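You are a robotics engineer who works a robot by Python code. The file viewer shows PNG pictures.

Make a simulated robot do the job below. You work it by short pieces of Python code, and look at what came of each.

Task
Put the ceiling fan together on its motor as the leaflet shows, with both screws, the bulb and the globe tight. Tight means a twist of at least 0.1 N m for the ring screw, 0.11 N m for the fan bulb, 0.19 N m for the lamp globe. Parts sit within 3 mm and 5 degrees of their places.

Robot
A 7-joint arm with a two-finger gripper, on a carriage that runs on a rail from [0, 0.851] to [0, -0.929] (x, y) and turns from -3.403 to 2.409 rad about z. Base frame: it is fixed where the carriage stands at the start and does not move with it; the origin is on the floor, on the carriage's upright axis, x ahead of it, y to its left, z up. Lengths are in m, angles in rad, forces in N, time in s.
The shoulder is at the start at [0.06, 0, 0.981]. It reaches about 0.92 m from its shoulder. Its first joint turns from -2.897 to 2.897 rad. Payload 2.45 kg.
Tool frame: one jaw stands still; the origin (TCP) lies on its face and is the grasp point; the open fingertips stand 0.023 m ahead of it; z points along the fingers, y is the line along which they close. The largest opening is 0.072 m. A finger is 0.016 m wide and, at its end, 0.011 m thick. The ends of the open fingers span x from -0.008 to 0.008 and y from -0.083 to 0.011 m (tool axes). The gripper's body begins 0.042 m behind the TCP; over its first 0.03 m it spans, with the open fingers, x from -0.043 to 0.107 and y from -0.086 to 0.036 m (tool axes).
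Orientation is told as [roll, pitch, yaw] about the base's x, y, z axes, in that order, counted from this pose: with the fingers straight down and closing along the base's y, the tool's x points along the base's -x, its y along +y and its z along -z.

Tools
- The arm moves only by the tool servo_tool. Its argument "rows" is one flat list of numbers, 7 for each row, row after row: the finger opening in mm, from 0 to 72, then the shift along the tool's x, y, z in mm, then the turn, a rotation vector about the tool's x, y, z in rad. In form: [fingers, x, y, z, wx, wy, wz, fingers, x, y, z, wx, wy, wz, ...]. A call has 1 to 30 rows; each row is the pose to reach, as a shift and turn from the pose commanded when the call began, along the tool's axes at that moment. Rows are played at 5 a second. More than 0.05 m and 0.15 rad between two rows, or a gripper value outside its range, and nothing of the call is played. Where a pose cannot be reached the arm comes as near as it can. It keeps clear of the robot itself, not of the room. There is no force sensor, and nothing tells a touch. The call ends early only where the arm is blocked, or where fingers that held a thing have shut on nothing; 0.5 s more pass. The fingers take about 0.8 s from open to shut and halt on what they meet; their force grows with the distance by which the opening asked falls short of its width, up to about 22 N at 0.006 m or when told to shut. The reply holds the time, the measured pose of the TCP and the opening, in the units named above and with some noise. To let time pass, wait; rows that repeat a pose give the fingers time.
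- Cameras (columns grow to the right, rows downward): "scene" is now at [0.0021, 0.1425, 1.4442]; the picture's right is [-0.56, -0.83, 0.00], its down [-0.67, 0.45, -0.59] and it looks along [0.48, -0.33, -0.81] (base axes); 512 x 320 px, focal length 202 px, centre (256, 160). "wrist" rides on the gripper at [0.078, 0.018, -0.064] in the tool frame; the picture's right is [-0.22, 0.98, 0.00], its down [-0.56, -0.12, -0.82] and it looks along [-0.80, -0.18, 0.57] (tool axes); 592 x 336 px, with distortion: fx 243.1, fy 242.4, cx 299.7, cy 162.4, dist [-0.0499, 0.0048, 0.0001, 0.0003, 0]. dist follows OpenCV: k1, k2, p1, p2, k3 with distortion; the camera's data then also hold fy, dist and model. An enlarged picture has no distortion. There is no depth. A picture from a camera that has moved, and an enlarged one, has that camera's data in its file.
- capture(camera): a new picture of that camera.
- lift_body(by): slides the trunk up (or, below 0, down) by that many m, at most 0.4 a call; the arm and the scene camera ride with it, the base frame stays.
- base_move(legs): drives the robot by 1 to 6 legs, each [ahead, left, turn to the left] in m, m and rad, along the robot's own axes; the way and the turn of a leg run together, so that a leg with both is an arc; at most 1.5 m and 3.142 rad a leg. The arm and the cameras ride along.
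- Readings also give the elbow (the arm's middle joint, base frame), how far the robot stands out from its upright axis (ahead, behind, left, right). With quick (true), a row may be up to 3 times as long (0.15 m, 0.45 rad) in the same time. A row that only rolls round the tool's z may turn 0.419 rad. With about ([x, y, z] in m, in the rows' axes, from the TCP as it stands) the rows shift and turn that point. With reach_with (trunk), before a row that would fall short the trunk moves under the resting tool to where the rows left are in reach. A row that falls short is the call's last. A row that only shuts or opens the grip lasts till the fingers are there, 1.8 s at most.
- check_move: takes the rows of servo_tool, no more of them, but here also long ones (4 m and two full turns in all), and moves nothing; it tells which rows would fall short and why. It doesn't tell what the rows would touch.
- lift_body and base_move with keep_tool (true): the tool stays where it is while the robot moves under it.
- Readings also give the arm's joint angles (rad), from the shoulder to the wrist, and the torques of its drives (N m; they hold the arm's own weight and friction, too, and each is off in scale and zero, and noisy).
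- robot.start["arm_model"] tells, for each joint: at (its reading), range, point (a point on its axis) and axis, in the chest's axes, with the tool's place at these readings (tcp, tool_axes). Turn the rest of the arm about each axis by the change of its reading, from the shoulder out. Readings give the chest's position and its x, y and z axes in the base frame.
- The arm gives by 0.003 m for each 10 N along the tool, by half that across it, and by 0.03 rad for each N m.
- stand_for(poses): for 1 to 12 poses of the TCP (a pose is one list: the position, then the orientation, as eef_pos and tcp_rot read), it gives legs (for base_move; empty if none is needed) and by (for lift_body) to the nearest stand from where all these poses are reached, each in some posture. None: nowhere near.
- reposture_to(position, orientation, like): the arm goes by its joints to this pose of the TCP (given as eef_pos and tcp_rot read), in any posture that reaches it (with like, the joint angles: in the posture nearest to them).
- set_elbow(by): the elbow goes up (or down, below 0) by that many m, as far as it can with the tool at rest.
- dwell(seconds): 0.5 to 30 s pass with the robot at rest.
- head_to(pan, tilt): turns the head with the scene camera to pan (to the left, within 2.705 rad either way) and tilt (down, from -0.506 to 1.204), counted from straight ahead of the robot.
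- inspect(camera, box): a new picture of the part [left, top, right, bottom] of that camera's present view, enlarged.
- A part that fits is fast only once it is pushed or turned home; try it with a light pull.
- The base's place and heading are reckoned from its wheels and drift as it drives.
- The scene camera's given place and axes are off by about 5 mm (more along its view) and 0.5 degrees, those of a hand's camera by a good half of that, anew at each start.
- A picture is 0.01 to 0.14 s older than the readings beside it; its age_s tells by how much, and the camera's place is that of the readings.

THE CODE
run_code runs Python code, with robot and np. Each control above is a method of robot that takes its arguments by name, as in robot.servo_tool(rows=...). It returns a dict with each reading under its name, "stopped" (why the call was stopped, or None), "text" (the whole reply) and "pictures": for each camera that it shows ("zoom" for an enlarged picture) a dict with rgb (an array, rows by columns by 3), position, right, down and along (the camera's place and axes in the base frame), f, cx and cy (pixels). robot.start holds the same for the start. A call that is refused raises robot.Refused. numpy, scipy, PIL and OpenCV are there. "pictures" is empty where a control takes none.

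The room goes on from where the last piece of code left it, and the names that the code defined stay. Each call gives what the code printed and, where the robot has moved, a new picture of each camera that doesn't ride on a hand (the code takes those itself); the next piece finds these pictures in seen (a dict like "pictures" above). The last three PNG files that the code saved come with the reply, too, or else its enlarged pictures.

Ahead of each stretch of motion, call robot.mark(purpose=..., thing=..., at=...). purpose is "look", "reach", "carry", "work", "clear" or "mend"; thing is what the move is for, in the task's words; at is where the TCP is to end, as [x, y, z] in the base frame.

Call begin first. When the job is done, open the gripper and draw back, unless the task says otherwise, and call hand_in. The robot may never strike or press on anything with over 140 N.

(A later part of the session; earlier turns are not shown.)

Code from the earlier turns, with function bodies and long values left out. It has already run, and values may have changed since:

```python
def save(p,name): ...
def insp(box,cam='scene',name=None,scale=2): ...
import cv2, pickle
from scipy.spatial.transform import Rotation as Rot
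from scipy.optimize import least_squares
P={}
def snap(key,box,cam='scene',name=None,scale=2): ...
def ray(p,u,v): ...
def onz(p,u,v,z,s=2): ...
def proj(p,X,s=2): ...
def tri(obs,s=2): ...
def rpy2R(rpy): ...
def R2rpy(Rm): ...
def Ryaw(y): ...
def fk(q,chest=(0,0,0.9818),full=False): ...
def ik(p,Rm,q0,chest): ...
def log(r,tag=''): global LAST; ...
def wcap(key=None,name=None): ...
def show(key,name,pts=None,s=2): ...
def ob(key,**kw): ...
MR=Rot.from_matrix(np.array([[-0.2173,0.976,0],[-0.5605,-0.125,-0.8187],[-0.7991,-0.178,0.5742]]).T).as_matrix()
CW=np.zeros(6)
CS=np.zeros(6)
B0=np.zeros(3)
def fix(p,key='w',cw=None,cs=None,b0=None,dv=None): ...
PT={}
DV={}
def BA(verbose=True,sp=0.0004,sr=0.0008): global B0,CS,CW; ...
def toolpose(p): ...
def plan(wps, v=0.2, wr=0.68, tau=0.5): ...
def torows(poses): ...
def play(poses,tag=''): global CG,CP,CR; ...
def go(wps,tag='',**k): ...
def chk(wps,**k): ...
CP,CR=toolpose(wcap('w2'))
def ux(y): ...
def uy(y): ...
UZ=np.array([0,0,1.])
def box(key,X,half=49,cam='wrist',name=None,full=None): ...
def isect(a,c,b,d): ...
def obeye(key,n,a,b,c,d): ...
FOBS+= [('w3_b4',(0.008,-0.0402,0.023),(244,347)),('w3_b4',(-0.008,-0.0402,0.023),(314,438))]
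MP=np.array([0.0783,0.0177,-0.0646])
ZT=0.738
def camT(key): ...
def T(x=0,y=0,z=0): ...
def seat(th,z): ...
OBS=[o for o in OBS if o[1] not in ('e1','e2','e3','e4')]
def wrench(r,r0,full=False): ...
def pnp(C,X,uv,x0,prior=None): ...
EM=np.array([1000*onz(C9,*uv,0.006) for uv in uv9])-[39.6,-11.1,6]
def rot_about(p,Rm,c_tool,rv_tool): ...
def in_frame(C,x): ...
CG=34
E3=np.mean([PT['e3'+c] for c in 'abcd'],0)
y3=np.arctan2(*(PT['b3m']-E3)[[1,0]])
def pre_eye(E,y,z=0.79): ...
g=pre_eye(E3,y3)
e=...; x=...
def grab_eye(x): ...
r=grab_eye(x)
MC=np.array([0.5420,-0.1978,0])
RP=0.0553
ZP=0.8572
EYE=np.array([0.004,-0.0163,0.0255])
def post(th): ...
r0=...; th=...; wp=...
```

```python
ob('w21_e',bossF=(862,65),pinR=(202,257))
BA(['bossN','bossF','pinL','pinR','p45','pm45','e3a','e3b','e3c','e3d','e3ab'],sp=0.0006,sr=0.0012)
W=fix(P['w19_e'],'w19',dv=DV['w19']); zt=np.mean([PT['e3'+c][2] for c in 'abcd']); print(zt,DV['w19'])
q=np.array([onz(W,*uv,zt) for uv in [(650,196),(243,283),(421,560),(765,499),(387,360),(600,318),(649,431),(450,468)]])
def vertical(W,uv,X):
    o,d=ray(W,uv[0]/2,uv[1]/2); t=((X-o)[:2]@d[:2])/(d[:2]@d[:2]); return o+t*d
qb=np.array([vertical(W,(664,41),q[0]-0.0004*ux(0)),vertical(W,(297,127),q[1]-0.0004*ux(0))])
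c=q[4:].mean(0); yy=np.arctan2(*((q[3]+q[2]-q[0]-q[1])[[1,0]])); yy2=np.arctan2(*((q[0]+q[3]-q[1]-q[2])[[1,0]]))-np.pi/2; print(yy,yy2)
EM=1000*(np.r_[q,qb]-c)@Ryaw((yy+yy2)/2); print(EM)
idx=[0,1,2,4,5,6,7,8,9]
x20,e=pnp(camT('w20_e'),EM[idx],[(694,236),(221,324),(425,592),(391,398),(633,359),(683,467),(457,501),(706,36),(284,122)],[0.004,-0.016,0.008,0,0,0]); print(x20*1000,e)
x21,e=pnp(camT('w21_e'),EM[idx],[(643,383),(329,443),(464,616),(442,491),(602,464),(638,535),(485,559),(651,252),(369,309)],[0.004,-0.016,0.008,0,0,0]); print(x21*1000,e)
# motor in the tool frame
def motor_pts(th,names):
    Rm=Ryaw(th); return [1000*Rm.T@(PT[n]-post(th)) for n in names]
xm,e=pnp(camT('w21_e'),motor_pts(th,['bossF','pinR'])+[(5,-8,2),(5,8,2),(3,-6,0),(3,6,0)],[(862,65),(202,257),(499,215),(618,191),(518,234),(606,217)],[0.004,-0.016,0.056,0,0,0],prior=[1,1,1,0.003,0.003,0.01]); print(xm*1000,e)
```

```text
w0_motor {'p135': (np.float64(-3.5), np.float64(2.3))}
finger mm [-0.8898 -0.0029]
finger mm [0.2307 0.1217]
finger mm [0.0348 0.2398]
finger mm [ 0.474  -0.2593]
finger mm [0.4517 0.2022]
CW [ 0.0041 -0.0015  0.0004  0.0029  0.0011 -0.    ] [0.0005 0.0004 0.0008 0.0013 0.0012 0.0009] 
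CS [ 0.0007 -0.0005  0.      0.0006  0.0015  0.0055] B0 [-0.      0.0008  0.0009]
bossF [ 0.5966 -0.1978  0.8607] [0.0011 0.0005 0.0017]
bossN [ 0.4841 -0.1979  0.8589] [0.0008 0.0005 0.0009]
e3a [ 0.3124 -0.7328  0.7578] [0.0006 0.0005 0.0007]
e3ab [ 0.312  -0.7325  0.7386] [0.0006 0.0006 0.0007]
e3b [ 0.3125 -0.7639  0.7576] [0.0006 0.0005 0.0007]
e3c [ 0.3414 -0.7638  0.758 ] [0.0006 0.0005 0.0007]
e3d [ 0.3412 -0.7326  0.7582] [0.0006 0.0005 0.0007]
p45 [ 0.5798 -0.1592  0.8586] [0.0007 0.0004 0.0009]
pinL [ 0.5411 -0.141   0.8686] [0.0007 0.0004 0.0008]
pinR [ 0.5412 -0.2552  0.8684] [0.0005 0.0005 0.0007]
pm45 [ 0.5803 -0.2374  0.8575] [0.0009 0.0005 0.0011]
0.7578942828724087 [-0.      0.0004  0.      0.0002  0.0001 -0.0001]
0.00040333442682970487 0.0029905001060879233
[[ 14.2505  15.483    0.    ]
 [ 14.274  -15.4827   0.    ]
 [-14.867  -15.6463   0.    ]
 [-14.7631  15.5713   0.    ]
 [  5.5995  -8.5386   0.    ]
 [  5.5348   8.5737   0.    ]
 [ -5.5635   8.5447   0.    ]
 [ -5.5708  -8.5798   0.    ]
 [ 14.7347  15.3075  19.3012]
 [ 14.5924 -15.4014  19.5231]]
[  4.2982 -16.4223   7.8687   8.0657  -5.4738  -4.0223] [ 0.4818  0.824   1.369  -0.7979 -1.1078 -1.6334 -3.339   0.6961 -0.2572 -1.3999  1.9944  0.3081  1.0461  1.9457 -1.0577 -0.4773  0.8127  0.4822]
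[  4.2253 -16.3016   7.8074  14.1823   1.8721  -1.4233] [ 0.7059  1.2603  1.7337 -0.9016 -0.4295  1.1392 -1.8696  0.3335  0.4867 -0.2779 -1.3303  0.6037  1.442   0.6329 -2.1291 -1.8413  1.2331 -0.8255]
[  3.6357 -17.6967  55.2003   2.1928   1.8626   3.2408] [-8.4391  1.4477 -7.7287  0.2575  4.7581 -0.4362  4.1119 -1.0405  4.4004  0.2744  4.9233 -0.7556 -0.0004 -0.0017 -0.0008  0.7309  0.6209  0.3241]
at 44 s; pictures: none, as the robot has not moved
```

```python
MM=np.array([0.5415,-0.198,0.858,0.0,0.057,0.0553,0.001,0.010,0.0265])
AL={'p45':'P|45|0|0|0','p135':'P|135|0|0|0','pm45':'P|-45|0|0|0','pm135':'P|-135|0|0|0','p45c':'P|45|-3|-6|0','p45d':'P|45|-3|6|0','p45cc':'P|45|-5|-8|2','p45dd':'P|45|-5|8|2'}
def mpt(n,m=None):
    m=MM if m is None else m; n=AL.get(n,n); c=m[:3]
    if n.startswith('P|'):
        d,x,y,z=map(float,n.split('|')[1:]); a=np.radians(d)+m[3]; return c+(m[5]-x/1000)*ux(a)+y/1000*uy(a)-z/1000*UZ
    if n in('bossF','bossN','pinL','pinR','stL','stR'):
        a={'bossF':0,'bossN':np.pi,'pinL':np.pi/2,'pinR':-np.pi/2,'stL':np.pi/2,'stR':-np.pi/2}[n]+m[3]; return c+m[4]*ux(a)+(m[7] if n[0]=='p' else m[6])*UZ
    if n=='sock': return c+m[8]*UZ
    return None
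def BA(verbose=(),sp=0.0006,sr=0.0012):
    global CW,CS,B0,MM
    names=sorted({n for k,n,uv in OBS if mpt(n) is None and len({kk.split('_')[0] for kk,nn,_ in OBS if nn==n})>1})
    views=sorted({k.split('_')[0] for k,n,uv in OBS})
    X0=[PT[n] if n in PT else tri([(fix(P[k],k),*uv) for k,nn,uv in OBS if nn==n])[0] for n in names]
    by={}
    for k,n,uv in OBS:
        if n in names or mpt(n) is not None: by.setdefault(k,[]).append((n,uv))
    nv=len(views); ni={n:i for i,n in enumerate(names)}; o=24
    def f(x,rep=False):
        cw,cs,b0,m=x[:6],x[6:12],x[12:15],x[15:24]; dv=x[o:o+6*nv].reshape(-1,6); X=x[o+6*nv:].reshape(-1,3); res=[]
        for k,l in by.items():
            q=fix(P[k],k,cw,cs,b0,dv[views.index(k.split('_')[0])]); XX=np.array([X[ni[n]] if n in ni else mpt(n,m) for n,_ in l])
            e=proj(q,XX)-np.array([uv for _,uv in l]); sig=np.array([np.hypot(1.2,2*q['f']*(0.00025 if n[0] in 'eq' else 0.00005)/np.linalg.norm(Xi-q['position'])) for (n,_),Xi in zip(l,XX)])
            res+=list((e/sig[:,None]).ravel())
            if rep and np.abs(e/sig[:,None]).max()>2.2: print(k,{n:np.round(ee,1).tolist() for (n,_),ee in zip(l,e) if np.abs(ee).max()>2.5})
        for k,Xt,uv in FOBS:
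            q=dict(P[k]); q.update(position=MP,right=MR[:,0],down=MR[:,1],along=MR[:,2])
            e=(proj(fix(q,'w',cw),Xt)[0]-uv)/(2*q['f'])*0.11; res+=list(e/0.0005)
            if rep and Xt[1]==0: print('finger mm',e*1000)
        res+=list(cw/([0.003]*3+[0.005]*3))+list(cs/([0.006]*3+[0.009]*3))+list(b0/[0.002,0.004,0.005])+list((dv/([sp]*3+[sr]*3)).ravel())
        return np.array(res)
    s=least_squares(f,np.r_[CW,CS,B0,MM,np.ravel([DV.get(v,np.zeros(6)) for v in views]),np.ravel(X0)],x_scale=0.001,loss='soft_l1',f_scale=2,max_nfev=8)
    x=s.x; CW,CS,B0,MM=x[:6],x[6:12],x[12:15],x[15:24]; f(x,True)
    sd=np.sqrt(np.diag(np.linalg.inv(s.jac.T@s.jac)))
    print('CW',1000*CW,1000*sd[:6],'\nMM',1000*MM,1000*sd[15:24])
    for i,v in enumerate(views): DV[v]=x[o+6*i:o+6+6*i]
    for i,n in enumerate(names):
        j=o+6*nv+3*i; PT[n]=x[j:j+3]
        if n in verbose: print(n,PT[n],sd[j:j+3])
def obpost(key,deg,lst):
    for X,uv in lst: OBS.append((key,'P|%g|%g|%g|%g'%(deg,*X),uv))
obpost('w21_e',-45,zip([(5,-8,2),(5,8,2),(3,-6,0),(3,6,0)],[(499,215),(618,191),(518,234),(606,217)]))
import time; t=time.time(); BA(['e3ab','k2']); print(time.time()-t)
def motor_in_tool(view,th,origin,z0=0.056):
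    Rm=Ryaw(th+MM[3]); L=[(k,n,uv) for k,n,uv in OBS if k.split('_')[0]==view and mpt(n) is not None]
    tp,tR=toolpose(P[view]); rv0=Rot.from_matrix(tR.T@Rm).as_rotvec(); x0=np.r_[tR.T@(origin-tp),rv0]
    def f(x): return np.r_[np.ravel([proj(camT(k),Rot.from_rotvec(x[3:]).apply(Rm.T@(mpt(n)-origin))+x[:3])[0]-uv for k,n,uv in L]),(x[3:]-rv0)/0.0015]
    s=least_squares(f,x0,x_scale=0.001); print('by reading',1000*x0,'\nby picture',1000*s.x,'res',np.abs(s.fun).max()); return s.x
xm=motor_in_tool('w21',th,mpt('pm45'))
x21,e=pnp(camT('w21_e'),EM[idx],[(643,383),(329,443),(464,616),(442,491),(602,464),(638,535),(485,559),(651,252),(369,309)],x21); print(x21*1000,1000*x21[:3]+Rot.from_rotvec(x21[3:]).apply([0,0,19.4]))
```

```text
s0_motor {'p45': [-2.9, 1.3]}
w0_motor {'p135': [-8.3, 2.5]}
w21_e {'bossF': [5.6, 0.9], 'pinR': [-3.1, -2.4]}
finger mm [-0.9349 -0.0159]
CW [ 4.1166 -1.4782  0.4301  2.8866  1.1374 -0.0476] [0.3639 0.329  0.6094 1.177  1.1925 0.8822] 
MM [ 541.0625 -197.9862  858.0293   -0.0179   57.0486   55.2347    0.9173   10.1845   26.5014] [0.4878 0.3955 0.6471 1.3777 0.114  0.1163 0.199  0.2044 0.3216]
e3ab [ 0.312  -0.7325  0.7386] [0.0005 0.0006 0.0007]
k2 [0.7358 0.0445 0.74  ] [0.0009 0.0008 0.0011]
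3.2568466663360596
by reading [  4.4139 -17.2183  54.7347   5.2183  -2.112    2.6518] 
by picture [  3.4933 -18.3455  55.4944   6.4127  -1.836    0.2787] res 1.669294404307152
[  4.1858 -16.2664   7.8243  14.191    1.8664  -1.4279] [  4.2218 -16.5417  27.2224]
at 44 s; pictures: none, as the robot has not moved
```

```python
OBS=[o for o in OBS if not (o[0]=='w0_motor' and o[1]=='p135')]
p1=T(-0.65,-1.8,0); robot.mark(purpose='carry',thing='fan blade',at=(p1-0.0463*UZ).tolist())
go([(p1-0.018*UZ,None,0,0.05),(p1-0.038*UZ,None,0,0.025)],'ins3',tau=0.3); print(wrench(LAST,r0))
wcap('w22'); snap('w22_e',[120,40,400,200],'wrist','a.png'); snap('s22_m',[110,95,200,160],'scene','b.png')
```

```text
ins3[8] t 45.6 pos [0.5936, -0.2313, 0.8766] rot [0.0, 0.004, -0.783] g 0.0317 stop None
   q [-0.195, 0.597, 0.134, 1.532, -0.414, 1.197, 0.794] tau [0.92, -19.49, 0.12, -5.55, 0.1, 0.84, -0.09]
   err mm [ 0.8606 -0.7329 -0.0193] mrad [1.6314 0.2028 2.4656] | eef err [ 0.1559 -1.362   1.4   ]
[-5.3002 -1.254  -0.8741]
at 46 s; pictures: scene, a.png, b.png
```

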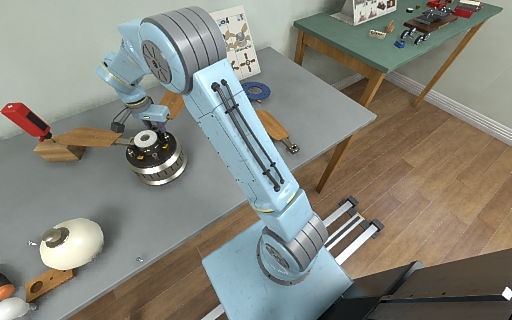

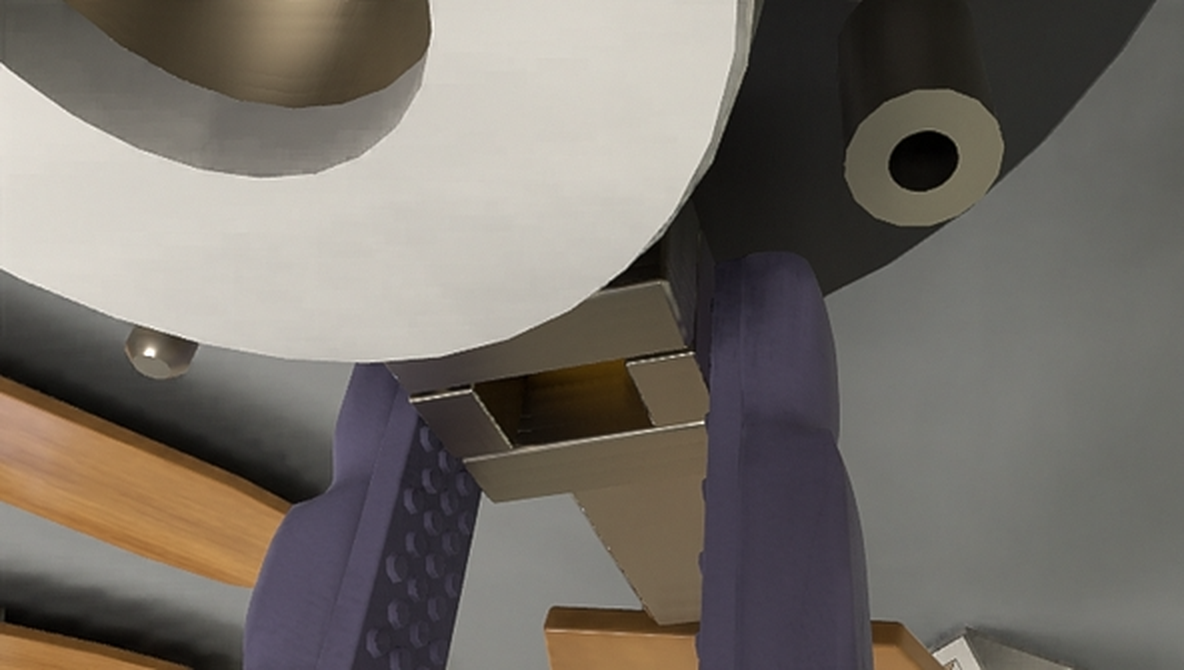

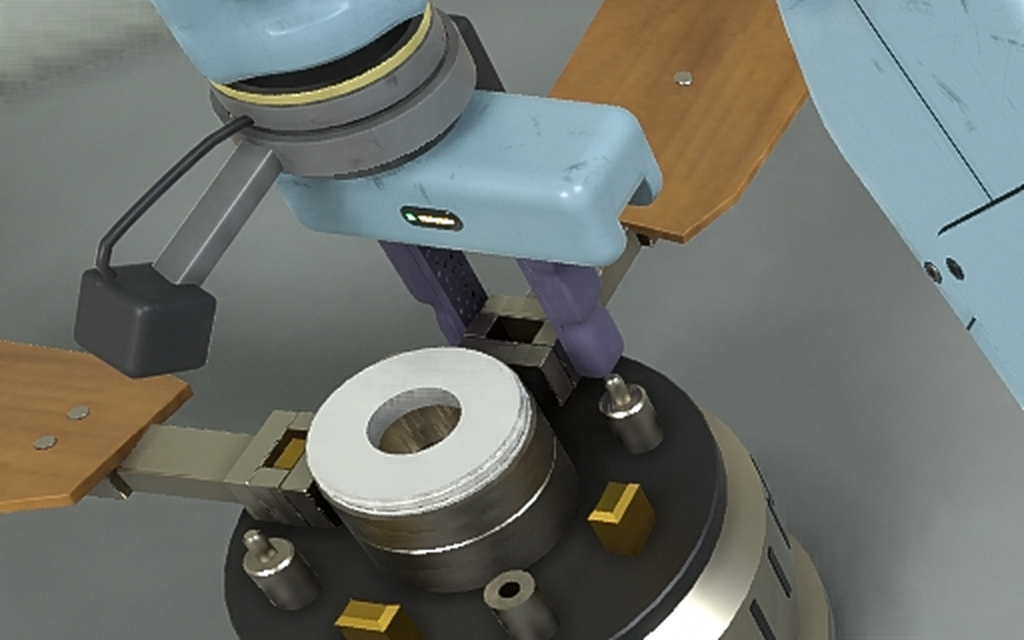

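```python
ob('w22_e',bossF=(923,159),pinR=(152,364))
xm=motor_in_tool('w22',th,mpt('pm45'))
i2=[0,2,4,5,6,7]
x22,e=pnp(camT('w22_e'),EM[i2],[(666,281),(494,503),(472,384),(625,358),(654,426),(514,446)],x21,prior=[1,1,1,0.01,0.01,0.01]); print(x22*1000,e)
print(wrench(LAST,r0,True))
```

```text
by reading [  5.5384 -14.541   17.1439   1.0102  -1.297    2.4835] 
by picture [  4.6557 -15.7293  18.4153   2.6707  -1.034    0.2228] res 1.5071675285685167
[  3.5867 -16.6227   8.5412  19.2878  -4.3874   5.9389] [-1.5137  1.2862 -1.5387 -0.5677  0.0069 -1.0929  0.0229 -0.8249  2.4094 -0.7022  0.7599  1.7966 -0.0006 -0.0004  0.0007  0.5097 -0.6254  0.7367]
[-7.4186 -1.8589 -0.7677  0.1401 -0.4661  0.0111]
at 46 s; pictures: none, as the robot has not moved
```

```python
p1=T(0,0.9,0); robot.mark(purpose='work',thing='fan blade',at=(p1-0.009*UZ).tolist())
go([(p1-0.002*UZ,None,0,0.02),(p1-0.0155*UZ,None,0,0.02)],'press3',tau=0.3); print(wrench(LAST,r0))
wcap('w23'); snap('w23_e',[120,40,400,200],'wrist','a.png')
go([(p1-0.0068*UZ,None,0,0.02)],'pull3',tau=0.2); print(wrench(LAST,r0))
wcap('w24'); snap('w24_e',[120,40,400,200],'wrist','b.png'); snap('s24_m',[110,95,200,160],'scene','c.png')
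```

```text
press3[6] t 46.8 pos [0.5946, -0.2299, 0.8652] rot [-0.004, 0.001, -0.783] g 0.0317 stop None
   q [-0.199, 0.613, 0.131, 1.541, -0.41, 1.169, 0.808] tau [0.45, -14.11, 0.52, -5.24, 0.21, -0.32, -0.12]
   err mm [-0.4634 -0.261   6.9678] mrad [-4.0366  2.4888  1.8682] | eef err [ 0.5195 -0.5984  5.5   ]
[  1.2973   1.8882 -10.6175]
pull3[4] t 47.8 pos [0.595, -0.2299, 0.8684] rot [-0.004, 0.001, -0.783] g 0.0317 stop None
   q [-0.201, 0.609, 0.131, 1.538, -0.41, 1.178, 0.803] tau [-0.07, -20.89, 1.58, -7.88, 0.58, 0.26, -0.05]
   err mm [-0.2203 -1.4511 -1.3909] mrad [-0.8211  3.4248  1.9292] | eef err [ 0.9195 -0.5984 -0.    ]
[-1.9992  2.6068  1.9411]
at 48 s; pictures: scene, a.png, b.png, c.png
```

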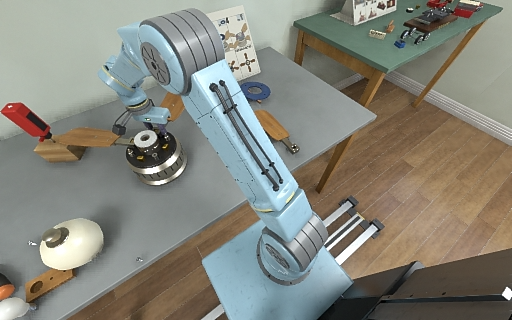

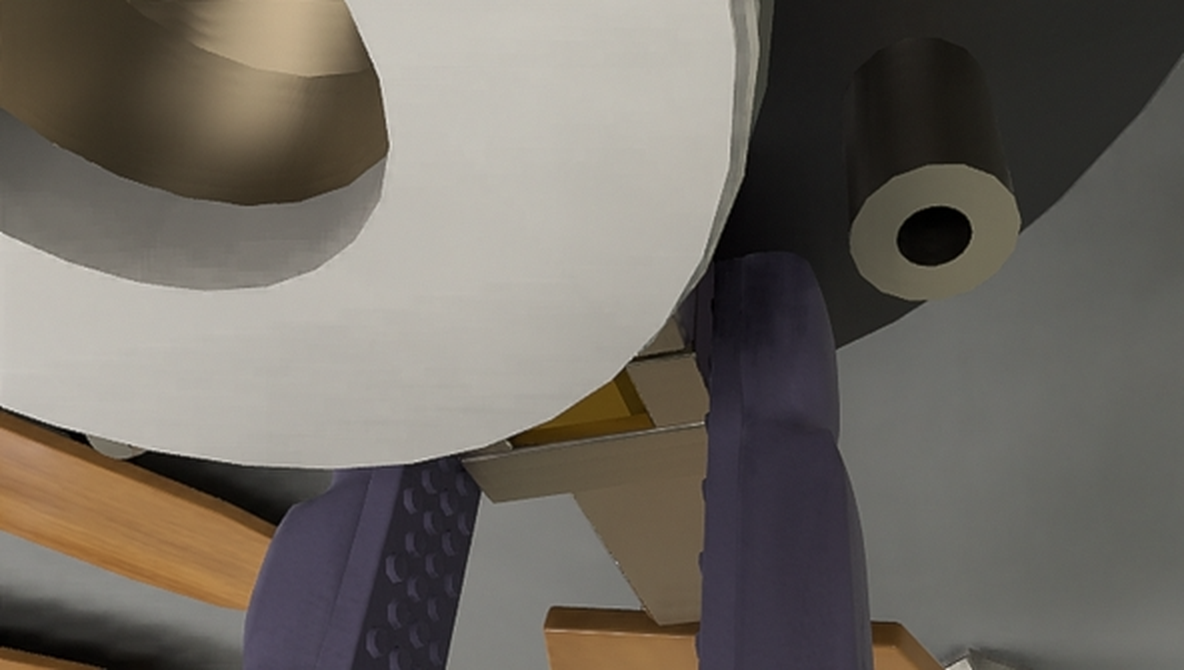

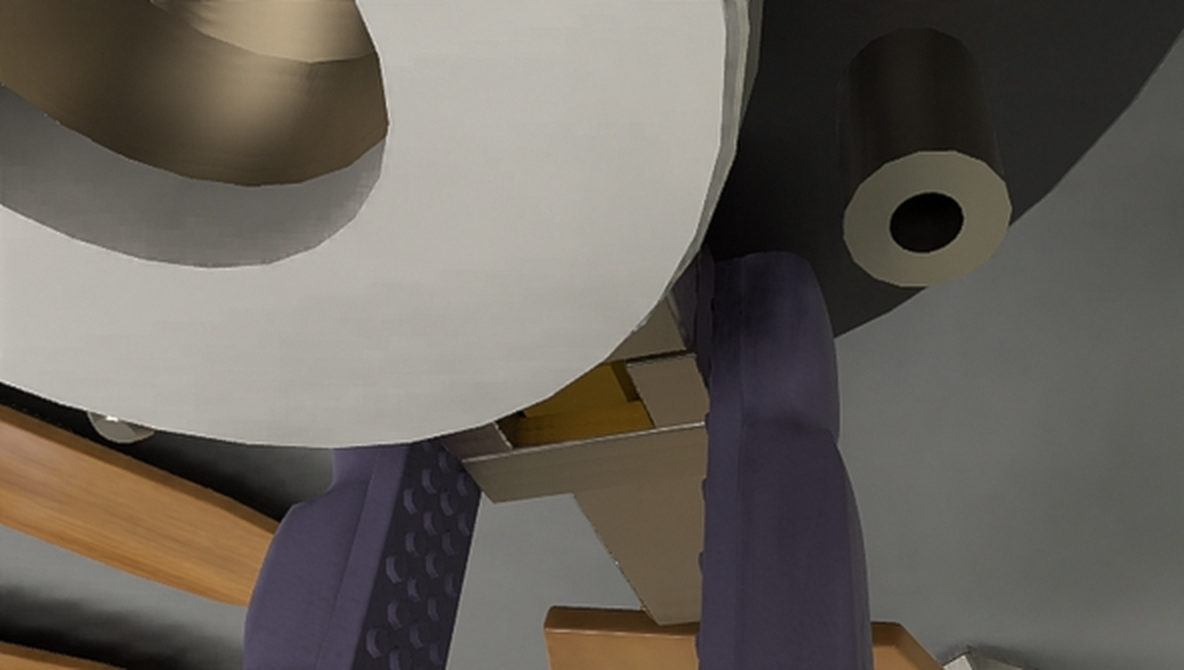

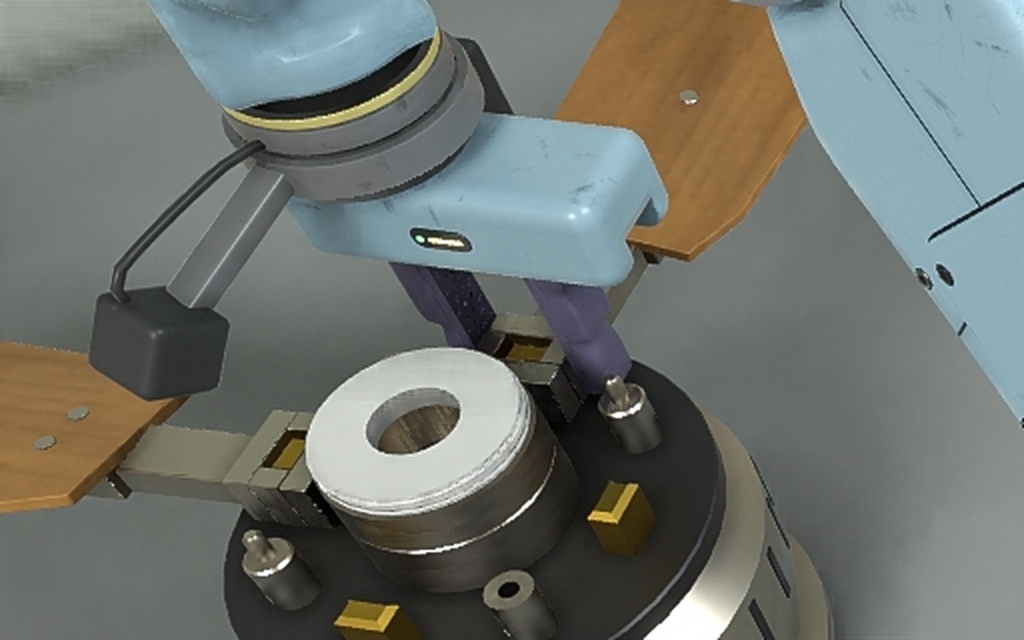

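```python
def release_and_go(th,wps,tag,at,thing):
    global CG
    pz=CP.copy()
    robot.mark(purpose='clear',thing='fan blade',at=(pz+0.055*UZ).tolist())
    play([(pz,CR,38)],'open')
    robot.mark(purpose='reach',thing=thing,at=list(at))
    wp=[(pz+0.002*uy(th)+0.003*UZ,None,38,0.03),(pz+0.0025*uy(th)+0.065*UZ,None,38,0.15)]+wps
    chk(wp,v=0.23,tau=0.4); return go(wp,tag,v=0.23,tau=0.4)
robot.mark(purpose='work',thing='fan blade',at=(CP-0.003*UZ).tolist())
play([(CP-0.003*UZ-0.0004*uy(0),CR,0)],'reseat')
E2=np.mean([PT['e2'+c] for c in 'abcd'],0); y2=np.arctan2(*(PT['b2m']-E2)[[1,0]]); print(E2,y2)
g=pre_eye(E2,y2)
release_and_go(th,[(np.array([0.45,-0.42,0.925]),Ryaw(-0.35),46),(g+0.04*UZ,Ryaw(y2),46),(g,None,46,0.12)],'pre2',pre_eye(E2,y2,0.764),'fan blade')
wcap('w25','a.png'); snap('w25_e',[170,40,350,142],'wrist','b.png')
def mask_globe(k):
    a=P[k]['rgb'].astype(int); m=((a[...,0]-a[...,2]>7)&(a[...,0]-a[...,2]<55))|(a.sum(2)>600)
    m=cv2.morphologyEx(m.astype(np.uint8),cv2.MORPH_OPEN,np.ones((5,5),np.uint8)); cs,_=cv2.findContours(m,cv2.RETR_EXTERNAL,cv2.CHAIN_APPROX_NONE); return cv2.convexHull(max(cs,key=cv2.contourArea))
H={k:mask_globe(k) for k in ['s0_globe','s1_globe']}
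an=np.linspace(0,2*np.pi,48); circ=np.c_[np.cos(an),np.sin(an),0*an]
print(PT['cap'])
for z in np.arange(0.74,0.865,0.01):
    rr=0
    for r_ in np.arange(0.01,0.09,0.001):
        X=np.r_[PT['cap'][:2],z]+r_*circ
        if all(min(cv2.pointPolygonTest(H[k],(float(u),float(v)),True) for u,v in proj(fix(P[k],k),X,1))>-2 for k in H): rr=r_
    print(round(z,3),round(rr,3),end='; ')
d=PT['cap']-mpt('p135'); print('\nglobe in blade frame',d@ux(3*np.pi/4),d@uy(3*np.pi/4))
S=fix(P['s1_b2'],'s1')
for uv in [(123,205),(128,178),(165,151),(210,141),(255,147),(285,158),(325,192),(150,255),(175,285)]:
    z=0.7535
    for i in range(5):
        X=onz(S,*uv,z); z=0.7535+0.19*((X-E2)@uy(y2))
    print(np.round(1000*np.array([(X-E2)@ux(y2),(X-E2)@uy(y2),z-0.7385]),1),end=' ')
```

```text
reseat[1] t 48.4 pos [0.5937, -0.23, 0.8656] rot [-0.005, 0.005, -0.784] g 0.0317 stop None
   q [-0.199, 0.613, 0.131, 1.538, -0.41, 1.178, 0.803] tau [0.51, -18.84, 1.06, -7.75, 0.31, -0.24, -0.06]
   err mm [-0.9725 -0.0752  0.0389] mrad [-2.6539  5.6485  1.8022] | eef err [-0.3805 -0.2984  0.2   ]
[ 0.3152 -0.629   0.7594] -0.026909019257594025
open[1] t 49.2 pos [0.5937, -0.2291, 0.8659] rot [-0.005, 0.005, -0.784] g 0.0378 stop None
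   q [-0.199, 0.613, 0.131, 1.536, -0.41, 1.178, 0.803] tau [1.18, -20.23, 0.08, -7.31, 0.01, 0.07, -0.06]
   err mm [-0.1    -0.3674  1.0767] mrad [0.0759 7.4655 0.1961] | eef err [-0.3805  0.6016  0.5   ]
18 rows; every row is in reach
pre2[18] t 53.2 pos [0.3194, -0.6092, 0.7876] rot [0.001, 0.007, -0.031] g 0.0451 stop None
   q [0.702, 0.356, -0.012, 2.351, -0.129, 0.508, -0.826] tau [1.05, -12.59, -0.77, -4.67, 0.1, -0.19, -0.03]
   err mm [ 0.3568 -1.2329 -0.9233] mrad [-0.7597  5.6484 -0.4658] | eef err [-0.3633 -0.0472 -2.4   ]
[0.3823 0.0734 0.8505]
0.74 0.039; 0.75 0.044; 0.76 0.049; 0.77 0.053; 0.78 0.057; 0.79 0.06; 0.8 0.06; 0.81 0.059; 0.82 0.057; 0.83 0.051; 0.84 0.044; 0.85 0.036; 0.86 0.028; 
globe in blade frame 0.24886716724155292 -0.07962558077985345
[236.1  39.8  22.6] [250.2  28.2  20.4] [259.    3.1  15.6] [256.6 -19.4  11.3] [244.9 -35.8   8.2] [233.1 -44.    6.6] [206.7 -46.8   6.1] [204.5  46.7  23.9] [184.6  47.4  24. ]
at 53 s; pictures: scene, a.png, b.png
```

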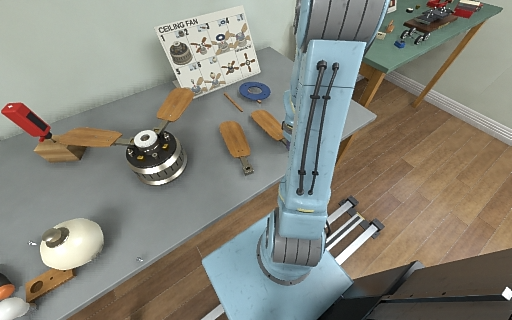

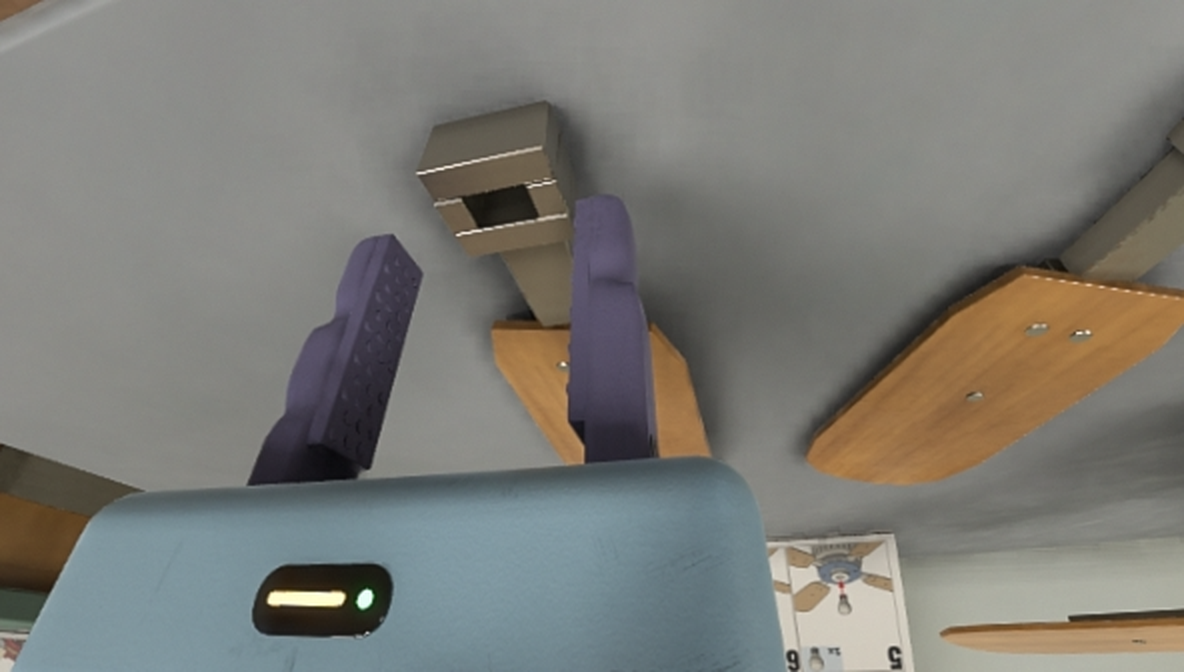

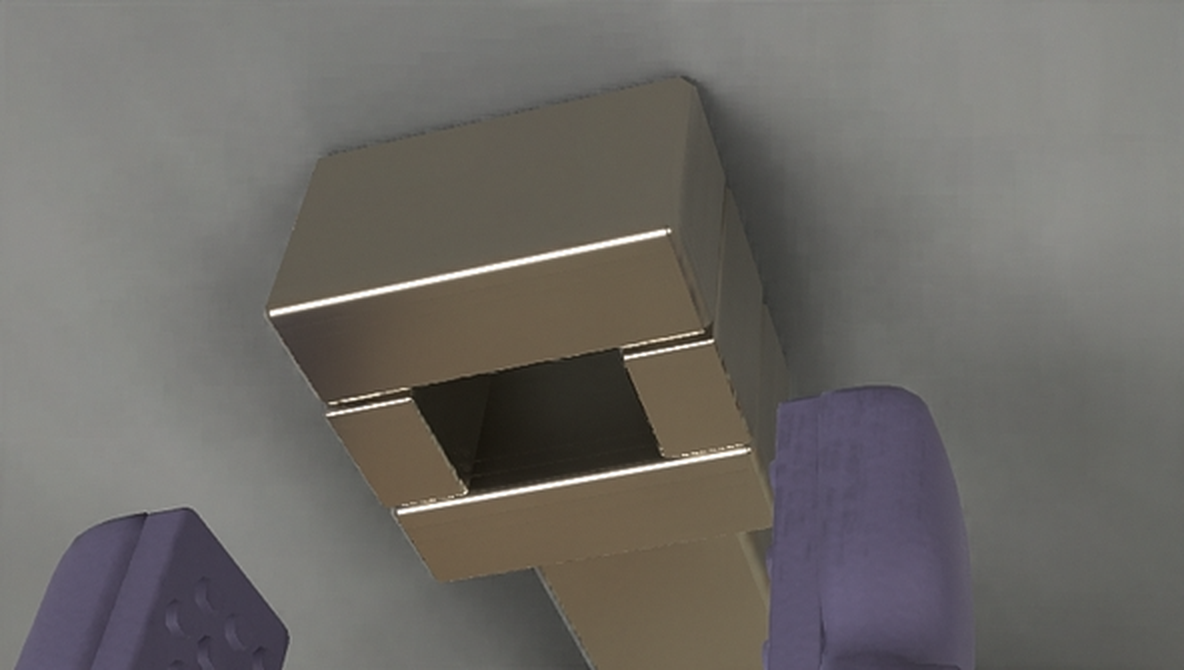

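```python
W=fix(P['w0_globe'],'w0',dv=DV['w0'])
sil=[(1184,28),(1130,7),(1020,8),(930,18),(850,37),(760,75),(680,130),(600,205),(530,278),(490,335),(478,400),(485,460),(496,497),(545,540),(600,576),(640,586),(790,590),(870,570),(960,534)]
G0=PT['cap'].copy()
def hull_profile(W,sil,c):
    out=[]
    for z in np.arange(0.80,0.852,0.005):
        rr=[]
        for (a,b),(a2,b2) in zip(sil[:-1],sil[1:]):
            for s in np.linspace(0,1,12): rr.append(np.linalg.norm((onz(W,a+s*(a2-a),b+s*(b2-b),z)-c)[:2]))
        out.append((round(z,3),round(1000*min(rr),1)))
    return [(float(a),float(b)) for a,b in out]
print(hull_profile(W,sil,G0))
S=fix(P['s1_globe'],'s1',dv=DV['s1'])
print(hull_profile(S,[(610,82),(540,92),(450,128),(385,163),(345,198)],G0)); print(hull_profile(S,[(293,265),(272,310),(263,365),(268,430),(285,485),(320,520)],G0))
S=fix(P['s0_bulb'],'s0',dv=DV['s0'])
print('holder',[onz(S,*uv,ZT+0.02) for uv in [(718,283),(600,181),(350,326),(480,418)]])
snap('s25_g',[35,205,125,280],'scene','a.png'); snap('s25_b',[140,80,225,135],'scene','b.png'); snap('w25_t',[460,290,592,336],'wrist','c.png')
```

```text
[(0.8, 60.1), (0.805, 60.6), (0.81, 60.0), (0.815, 59.5), (0.82, 56.9), (0.825, 53.9), (0.83, 50.8), (0.835, 47.4), (0.84, 40.7), (0.845, 34.0), (0.85, 27.5)]
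[(0.8, 64.3), (0.805, 62.3), (0.81, 60.2), (0.815, 58.2), (0.82, 55.4), (0.825, 52.3), (0.83, 49.3), (0.835, 46.2), (0.84, 42.7), (0.845, 39.0), (0.85, 34.8)]
[(0.8, 62.9), (0.805, 61.2), (0.81, 59.7), (0.815, 58.2), (0.82, 55.7), (0.825, 52.7), (0.83, 49.6), (0.835, 46.5), (0.84, 43.0), (0.845, 39.0), (0.85, 34.8)]
holder [array([0.3205, 0.1131, 0.758 ]), array([0.3717, 0.1282, 0.758 ]), array([0.3714, 0.2116, 0.758 ]), array([0.3227, 0.1907, 0.758 ])]
at 53 s; pictures: a.png, b.png, c.png
```

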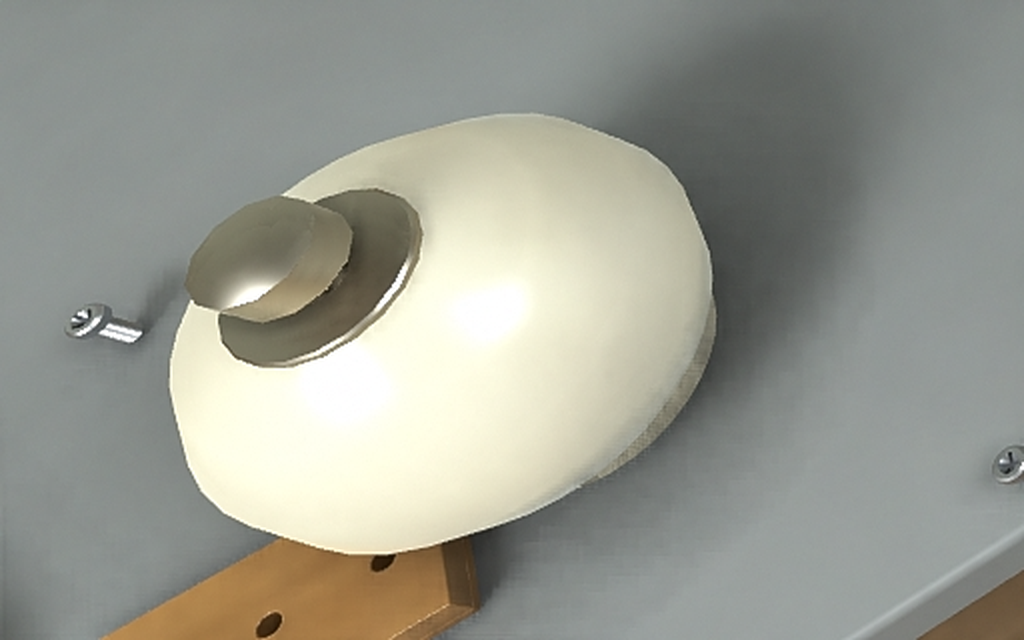

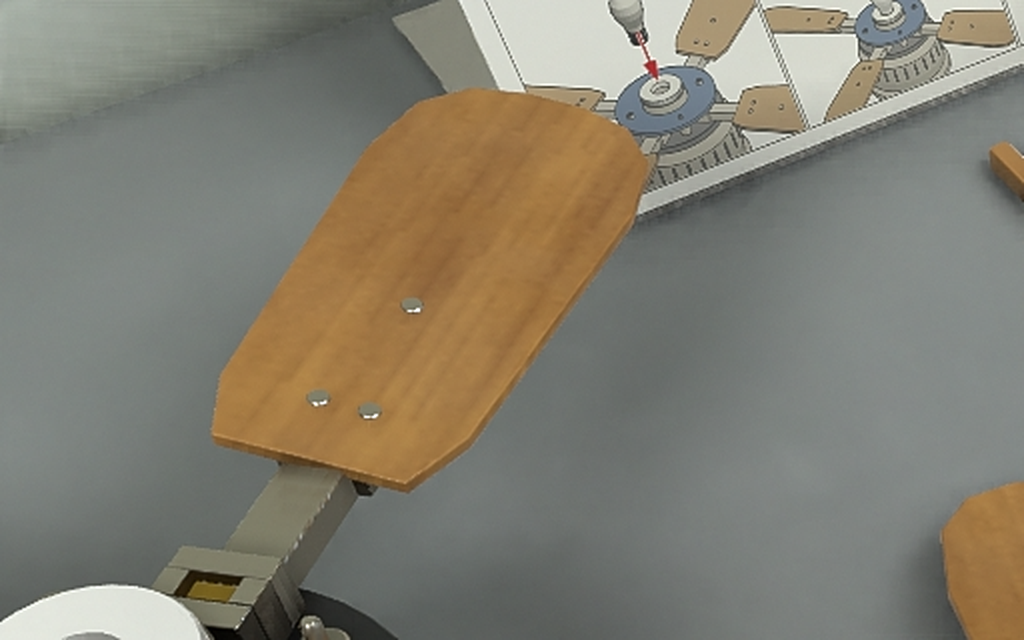

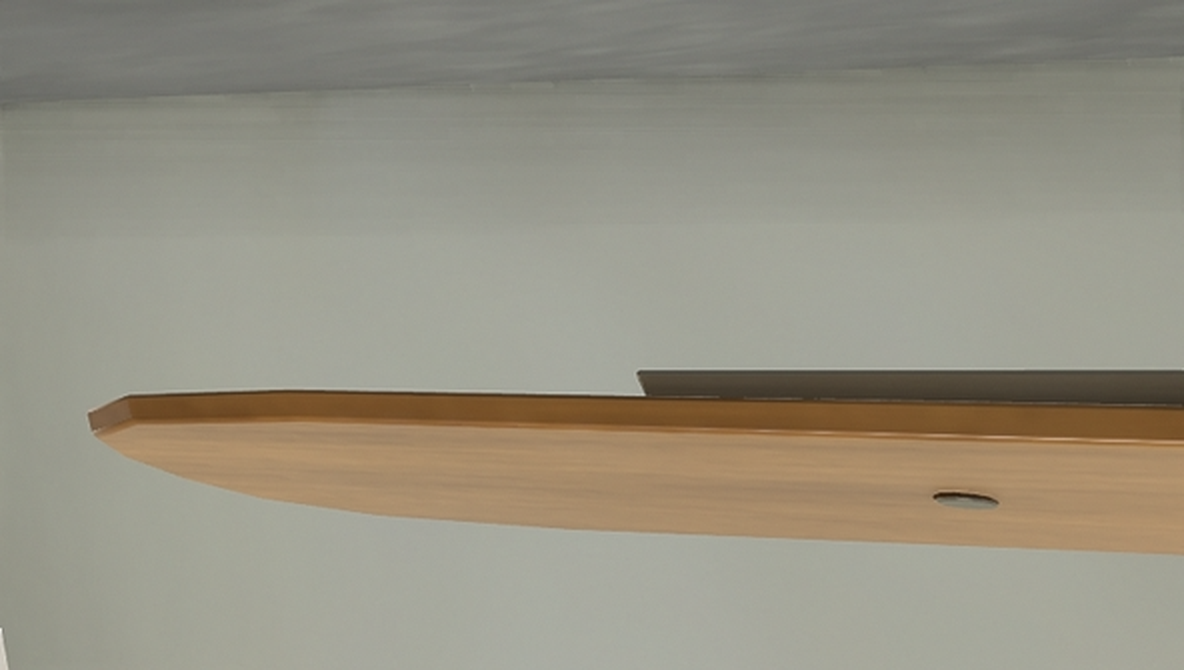

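```python
x,e=pnp(camT('w25_e'),EM[idx],[(671,231),(266,315),(440,583),(411,388),(620,348),(666,458),(469,494),(684,76),(319,158)],[0.004,-0.02,0.031,0,0,0],prior=[1,1,1,0.003,0.003,0.02]); print(x*1000,e)
x[2]-=0.001
r=grab_eye(x)
wcap('w26'); snap('w26_e',[170,70,350,172],'wrist')
EYE=np.array([0.004,-0.0164,0.0272])
def post(th): return mpt('P|%g|0|0|0'%np.degrees(th))
if 0.028<r['grip_width']<0.034:
    th=3*np.pi/4; Rt=Ryaw(th)@Rot.from_rotvec([0,-0.015,0]).as_matrix(); assert (Rt@[-1,0,0])[2]>0
    tgt=post(th)-Rt@EYE
    robot.mark(purpose='carry',thing='fan blade',at=(tgt-0.018*UZ).tolist())
    st=tgt+0.03*UZ-[0.0005,0,-0.0005]
    wp=[(CP+0.04*UZ,None,0,0.12),(CP+0.15*(st-CP)*[1,1,0]+0.185*UZ,Ryaw(0.45),0),(st+0.035*UZ,Rt,0),(st,None,0,0.08)]
    if 'every row' in chk(wp,v=0.22):
        go(wp,'carry2',v=0.22,tau=0.6); r0=LAST
        wcap('w27','b.png'); snap('w27_e',[150,20,380,172],'wrist','c.png')
```

```text
[  2.9322 -19.8979  30.9854   1.9372  -1.9408  -7.0387] [-0.2685  0.2399  2.0357 -0.5902 -0.4947 -0.0378 -2.0709  1.1392 -0.2224  0.9654  0.6501  0.4001  0.5332 -0.1773 -0.8149 -1.2766  0.618  -0.7086 -0.0011
  0.0001 -0.      0.6457 -0.6469 -0.3519]
gap 3.59788825409856 dz 23.485358981085902 dx -1.0677791087871604
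grab[6] t 54.9 pos [0.3207, -0.6128, 0.7661] rot [-0.001, 0.007, -0.032] g 0.0317 stop None
   q [0.705, 0.415, -0.01, 2.361, -0.106, 0.426, -0.805] tau [1.05, -13.43, -0.42, -3.84, 0.02, -0.05, -0.14]
   err mm [-1.329  -0.5836 -1.2388] mrad [-0.3405  4.264  -4.3763] | eef err [-0.0608 -1.0215 -0.4146]
25 rows; every row is in reach
carry2[25] t 60.3 pos [0.4866, -0.1676, 0.916] rot [-0.002, -0.014, 2.356] g 0.0317 stop None
   q [0.035, 0.452, 0.684, 1.773, -0.644, 1.21, -1.941] tau [1.49, -15.67, 2.27, -7.19, 0.23, -0.13, -0.11]
   err mm [-1.3433  2.9984  0.284 ] mrad [ 0.8379 -1.59   -2.2675] | eef err [-0.7702  0.3857  0.2137]
at 60 s; pictures: scene, b.png, c.png
```

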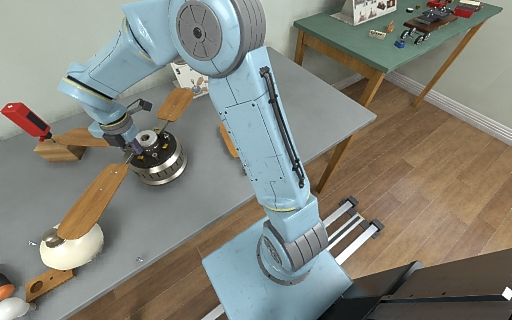

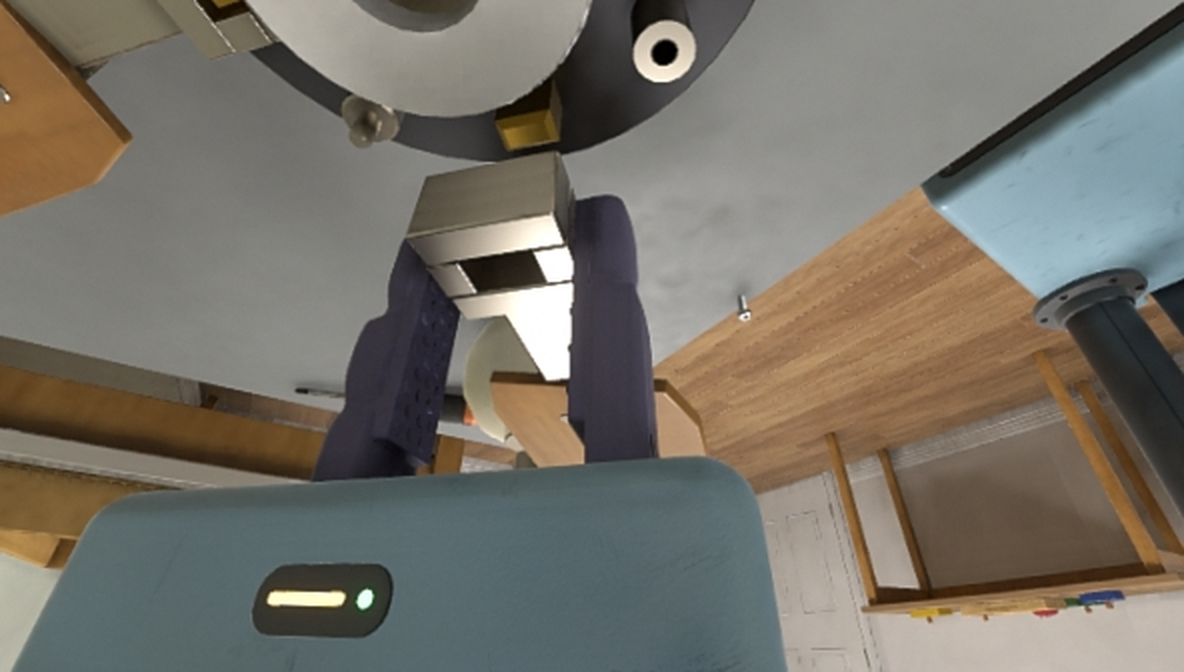

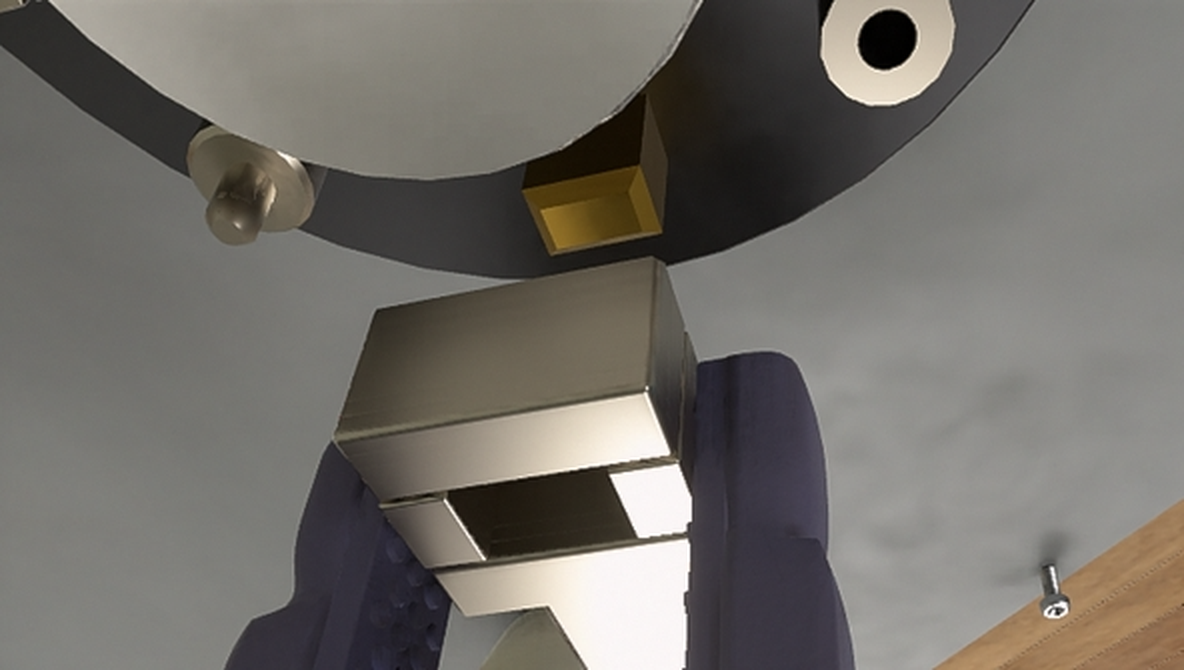

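```python
ob('w27_e',bossN=(887,39),pinL=(231,233),sc2=(1056,610)); ob('s0_scr2',sc2=(454,300))
obpost('w27_e',135,zip([(5,-8,2),(5,8,2),(3,-6,0),(3,6,0),(-5,-8,2),(-5,8,2)],[(522,191),(640,166),(541,209),(628,191),(550,255),(662,234)]))
BA(['e3ab','k2','sc2','cap']); print(1000*DV['w27'])
xm=motor_in_tool('w27',th,post(th))
xe,e=pnp(camT('w27_e'),EM[idx],[(648,391),(335,443),(467,617),(446,492),(607,467),(639,538),(487,560),(656,256),(375,310)],x21); print(xe*1000,e)
def eye_shift(xm,xe):
    eb=xe[:3]+Rot.from_rotvec(xe[3:]).apply([0,0,0.0194]); em=(eb+xe[:3])/2; ax=Rot.from_rotvec(xm[3:]).apply([0,0,1]); d=xm[:3]-eb; h=d@ax; lat=d-h*ax
    print('lateral',1000*lat,'height',1000*h,'rot',1000*(xm[3:]-xe[3:])); return lat,h
lat,h=eye_shift(xm,xe)
snap('w27_g',[215,150,315,240],'wrist','a.png'); snap('w27_s',[322,126,421,182],'wrist','b.png')
```

```text
w27_e {'pinL': [-2.9, -1.0]}
finger mm [-1.0177  0.1866]
CW [ 4.3119 -1.4608 -0.4023  2.8929  0.522   0.0267] [0.3136 0.3256 0.5076 1.1509 1.1178 0.8563] 
MM [ 540.4661 -197.9462  858.3356   -0.2296   56.9372   55.1526    0.6349   10.5333   26.6063] [0.3691 0.3455 0.5733 1.229  0.1074 0.1098 0.186  0.1619 0.3163]
cap [0.3821 0.0734 0.8505] [0.0006 0.0006 0.0008]
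e3ab [ 0.3118 -0.7324  0.7387] [0.0005 0.0006 0.0007]
k2 [0.7356 0.0445 0.74  ] [0.0009 0.0007 0.001 ]
sc2 [ 0.2655 -0.0382  0.7592] [0.0006 0.0006 0.0009]
[ 1.8262 -1.5719  0.4117 -0.2047 -0.0142 -0.1006]
by reading [  7.4478 -15.1173  57.659   -1.7321  14.4683  -2.025 ] 
by picture [  4.8282 -15.0279  58.4258  -1.3209  14.6359  -2.6123] res 1.6519923956915363
[  4.1695 -15.9199   7.5607   6.0113   5.9618   8.8353] [ 0.6046 -0.7821  1.3172  0.1949 -1.5921 -0.2755 -1.6763  0.8539 -0.7237  0.6761  0.0094  0.6337  2.1916  0.4824 -1.3947 -0.6819  1.1355 -1.0539]
lateral [ 0.0818  0.9672 -0.0025] height 31.47163989455992 rot [ -7.3322   8.6741 -11.4476]
at 60 s; pictures: a.png, b.png
```

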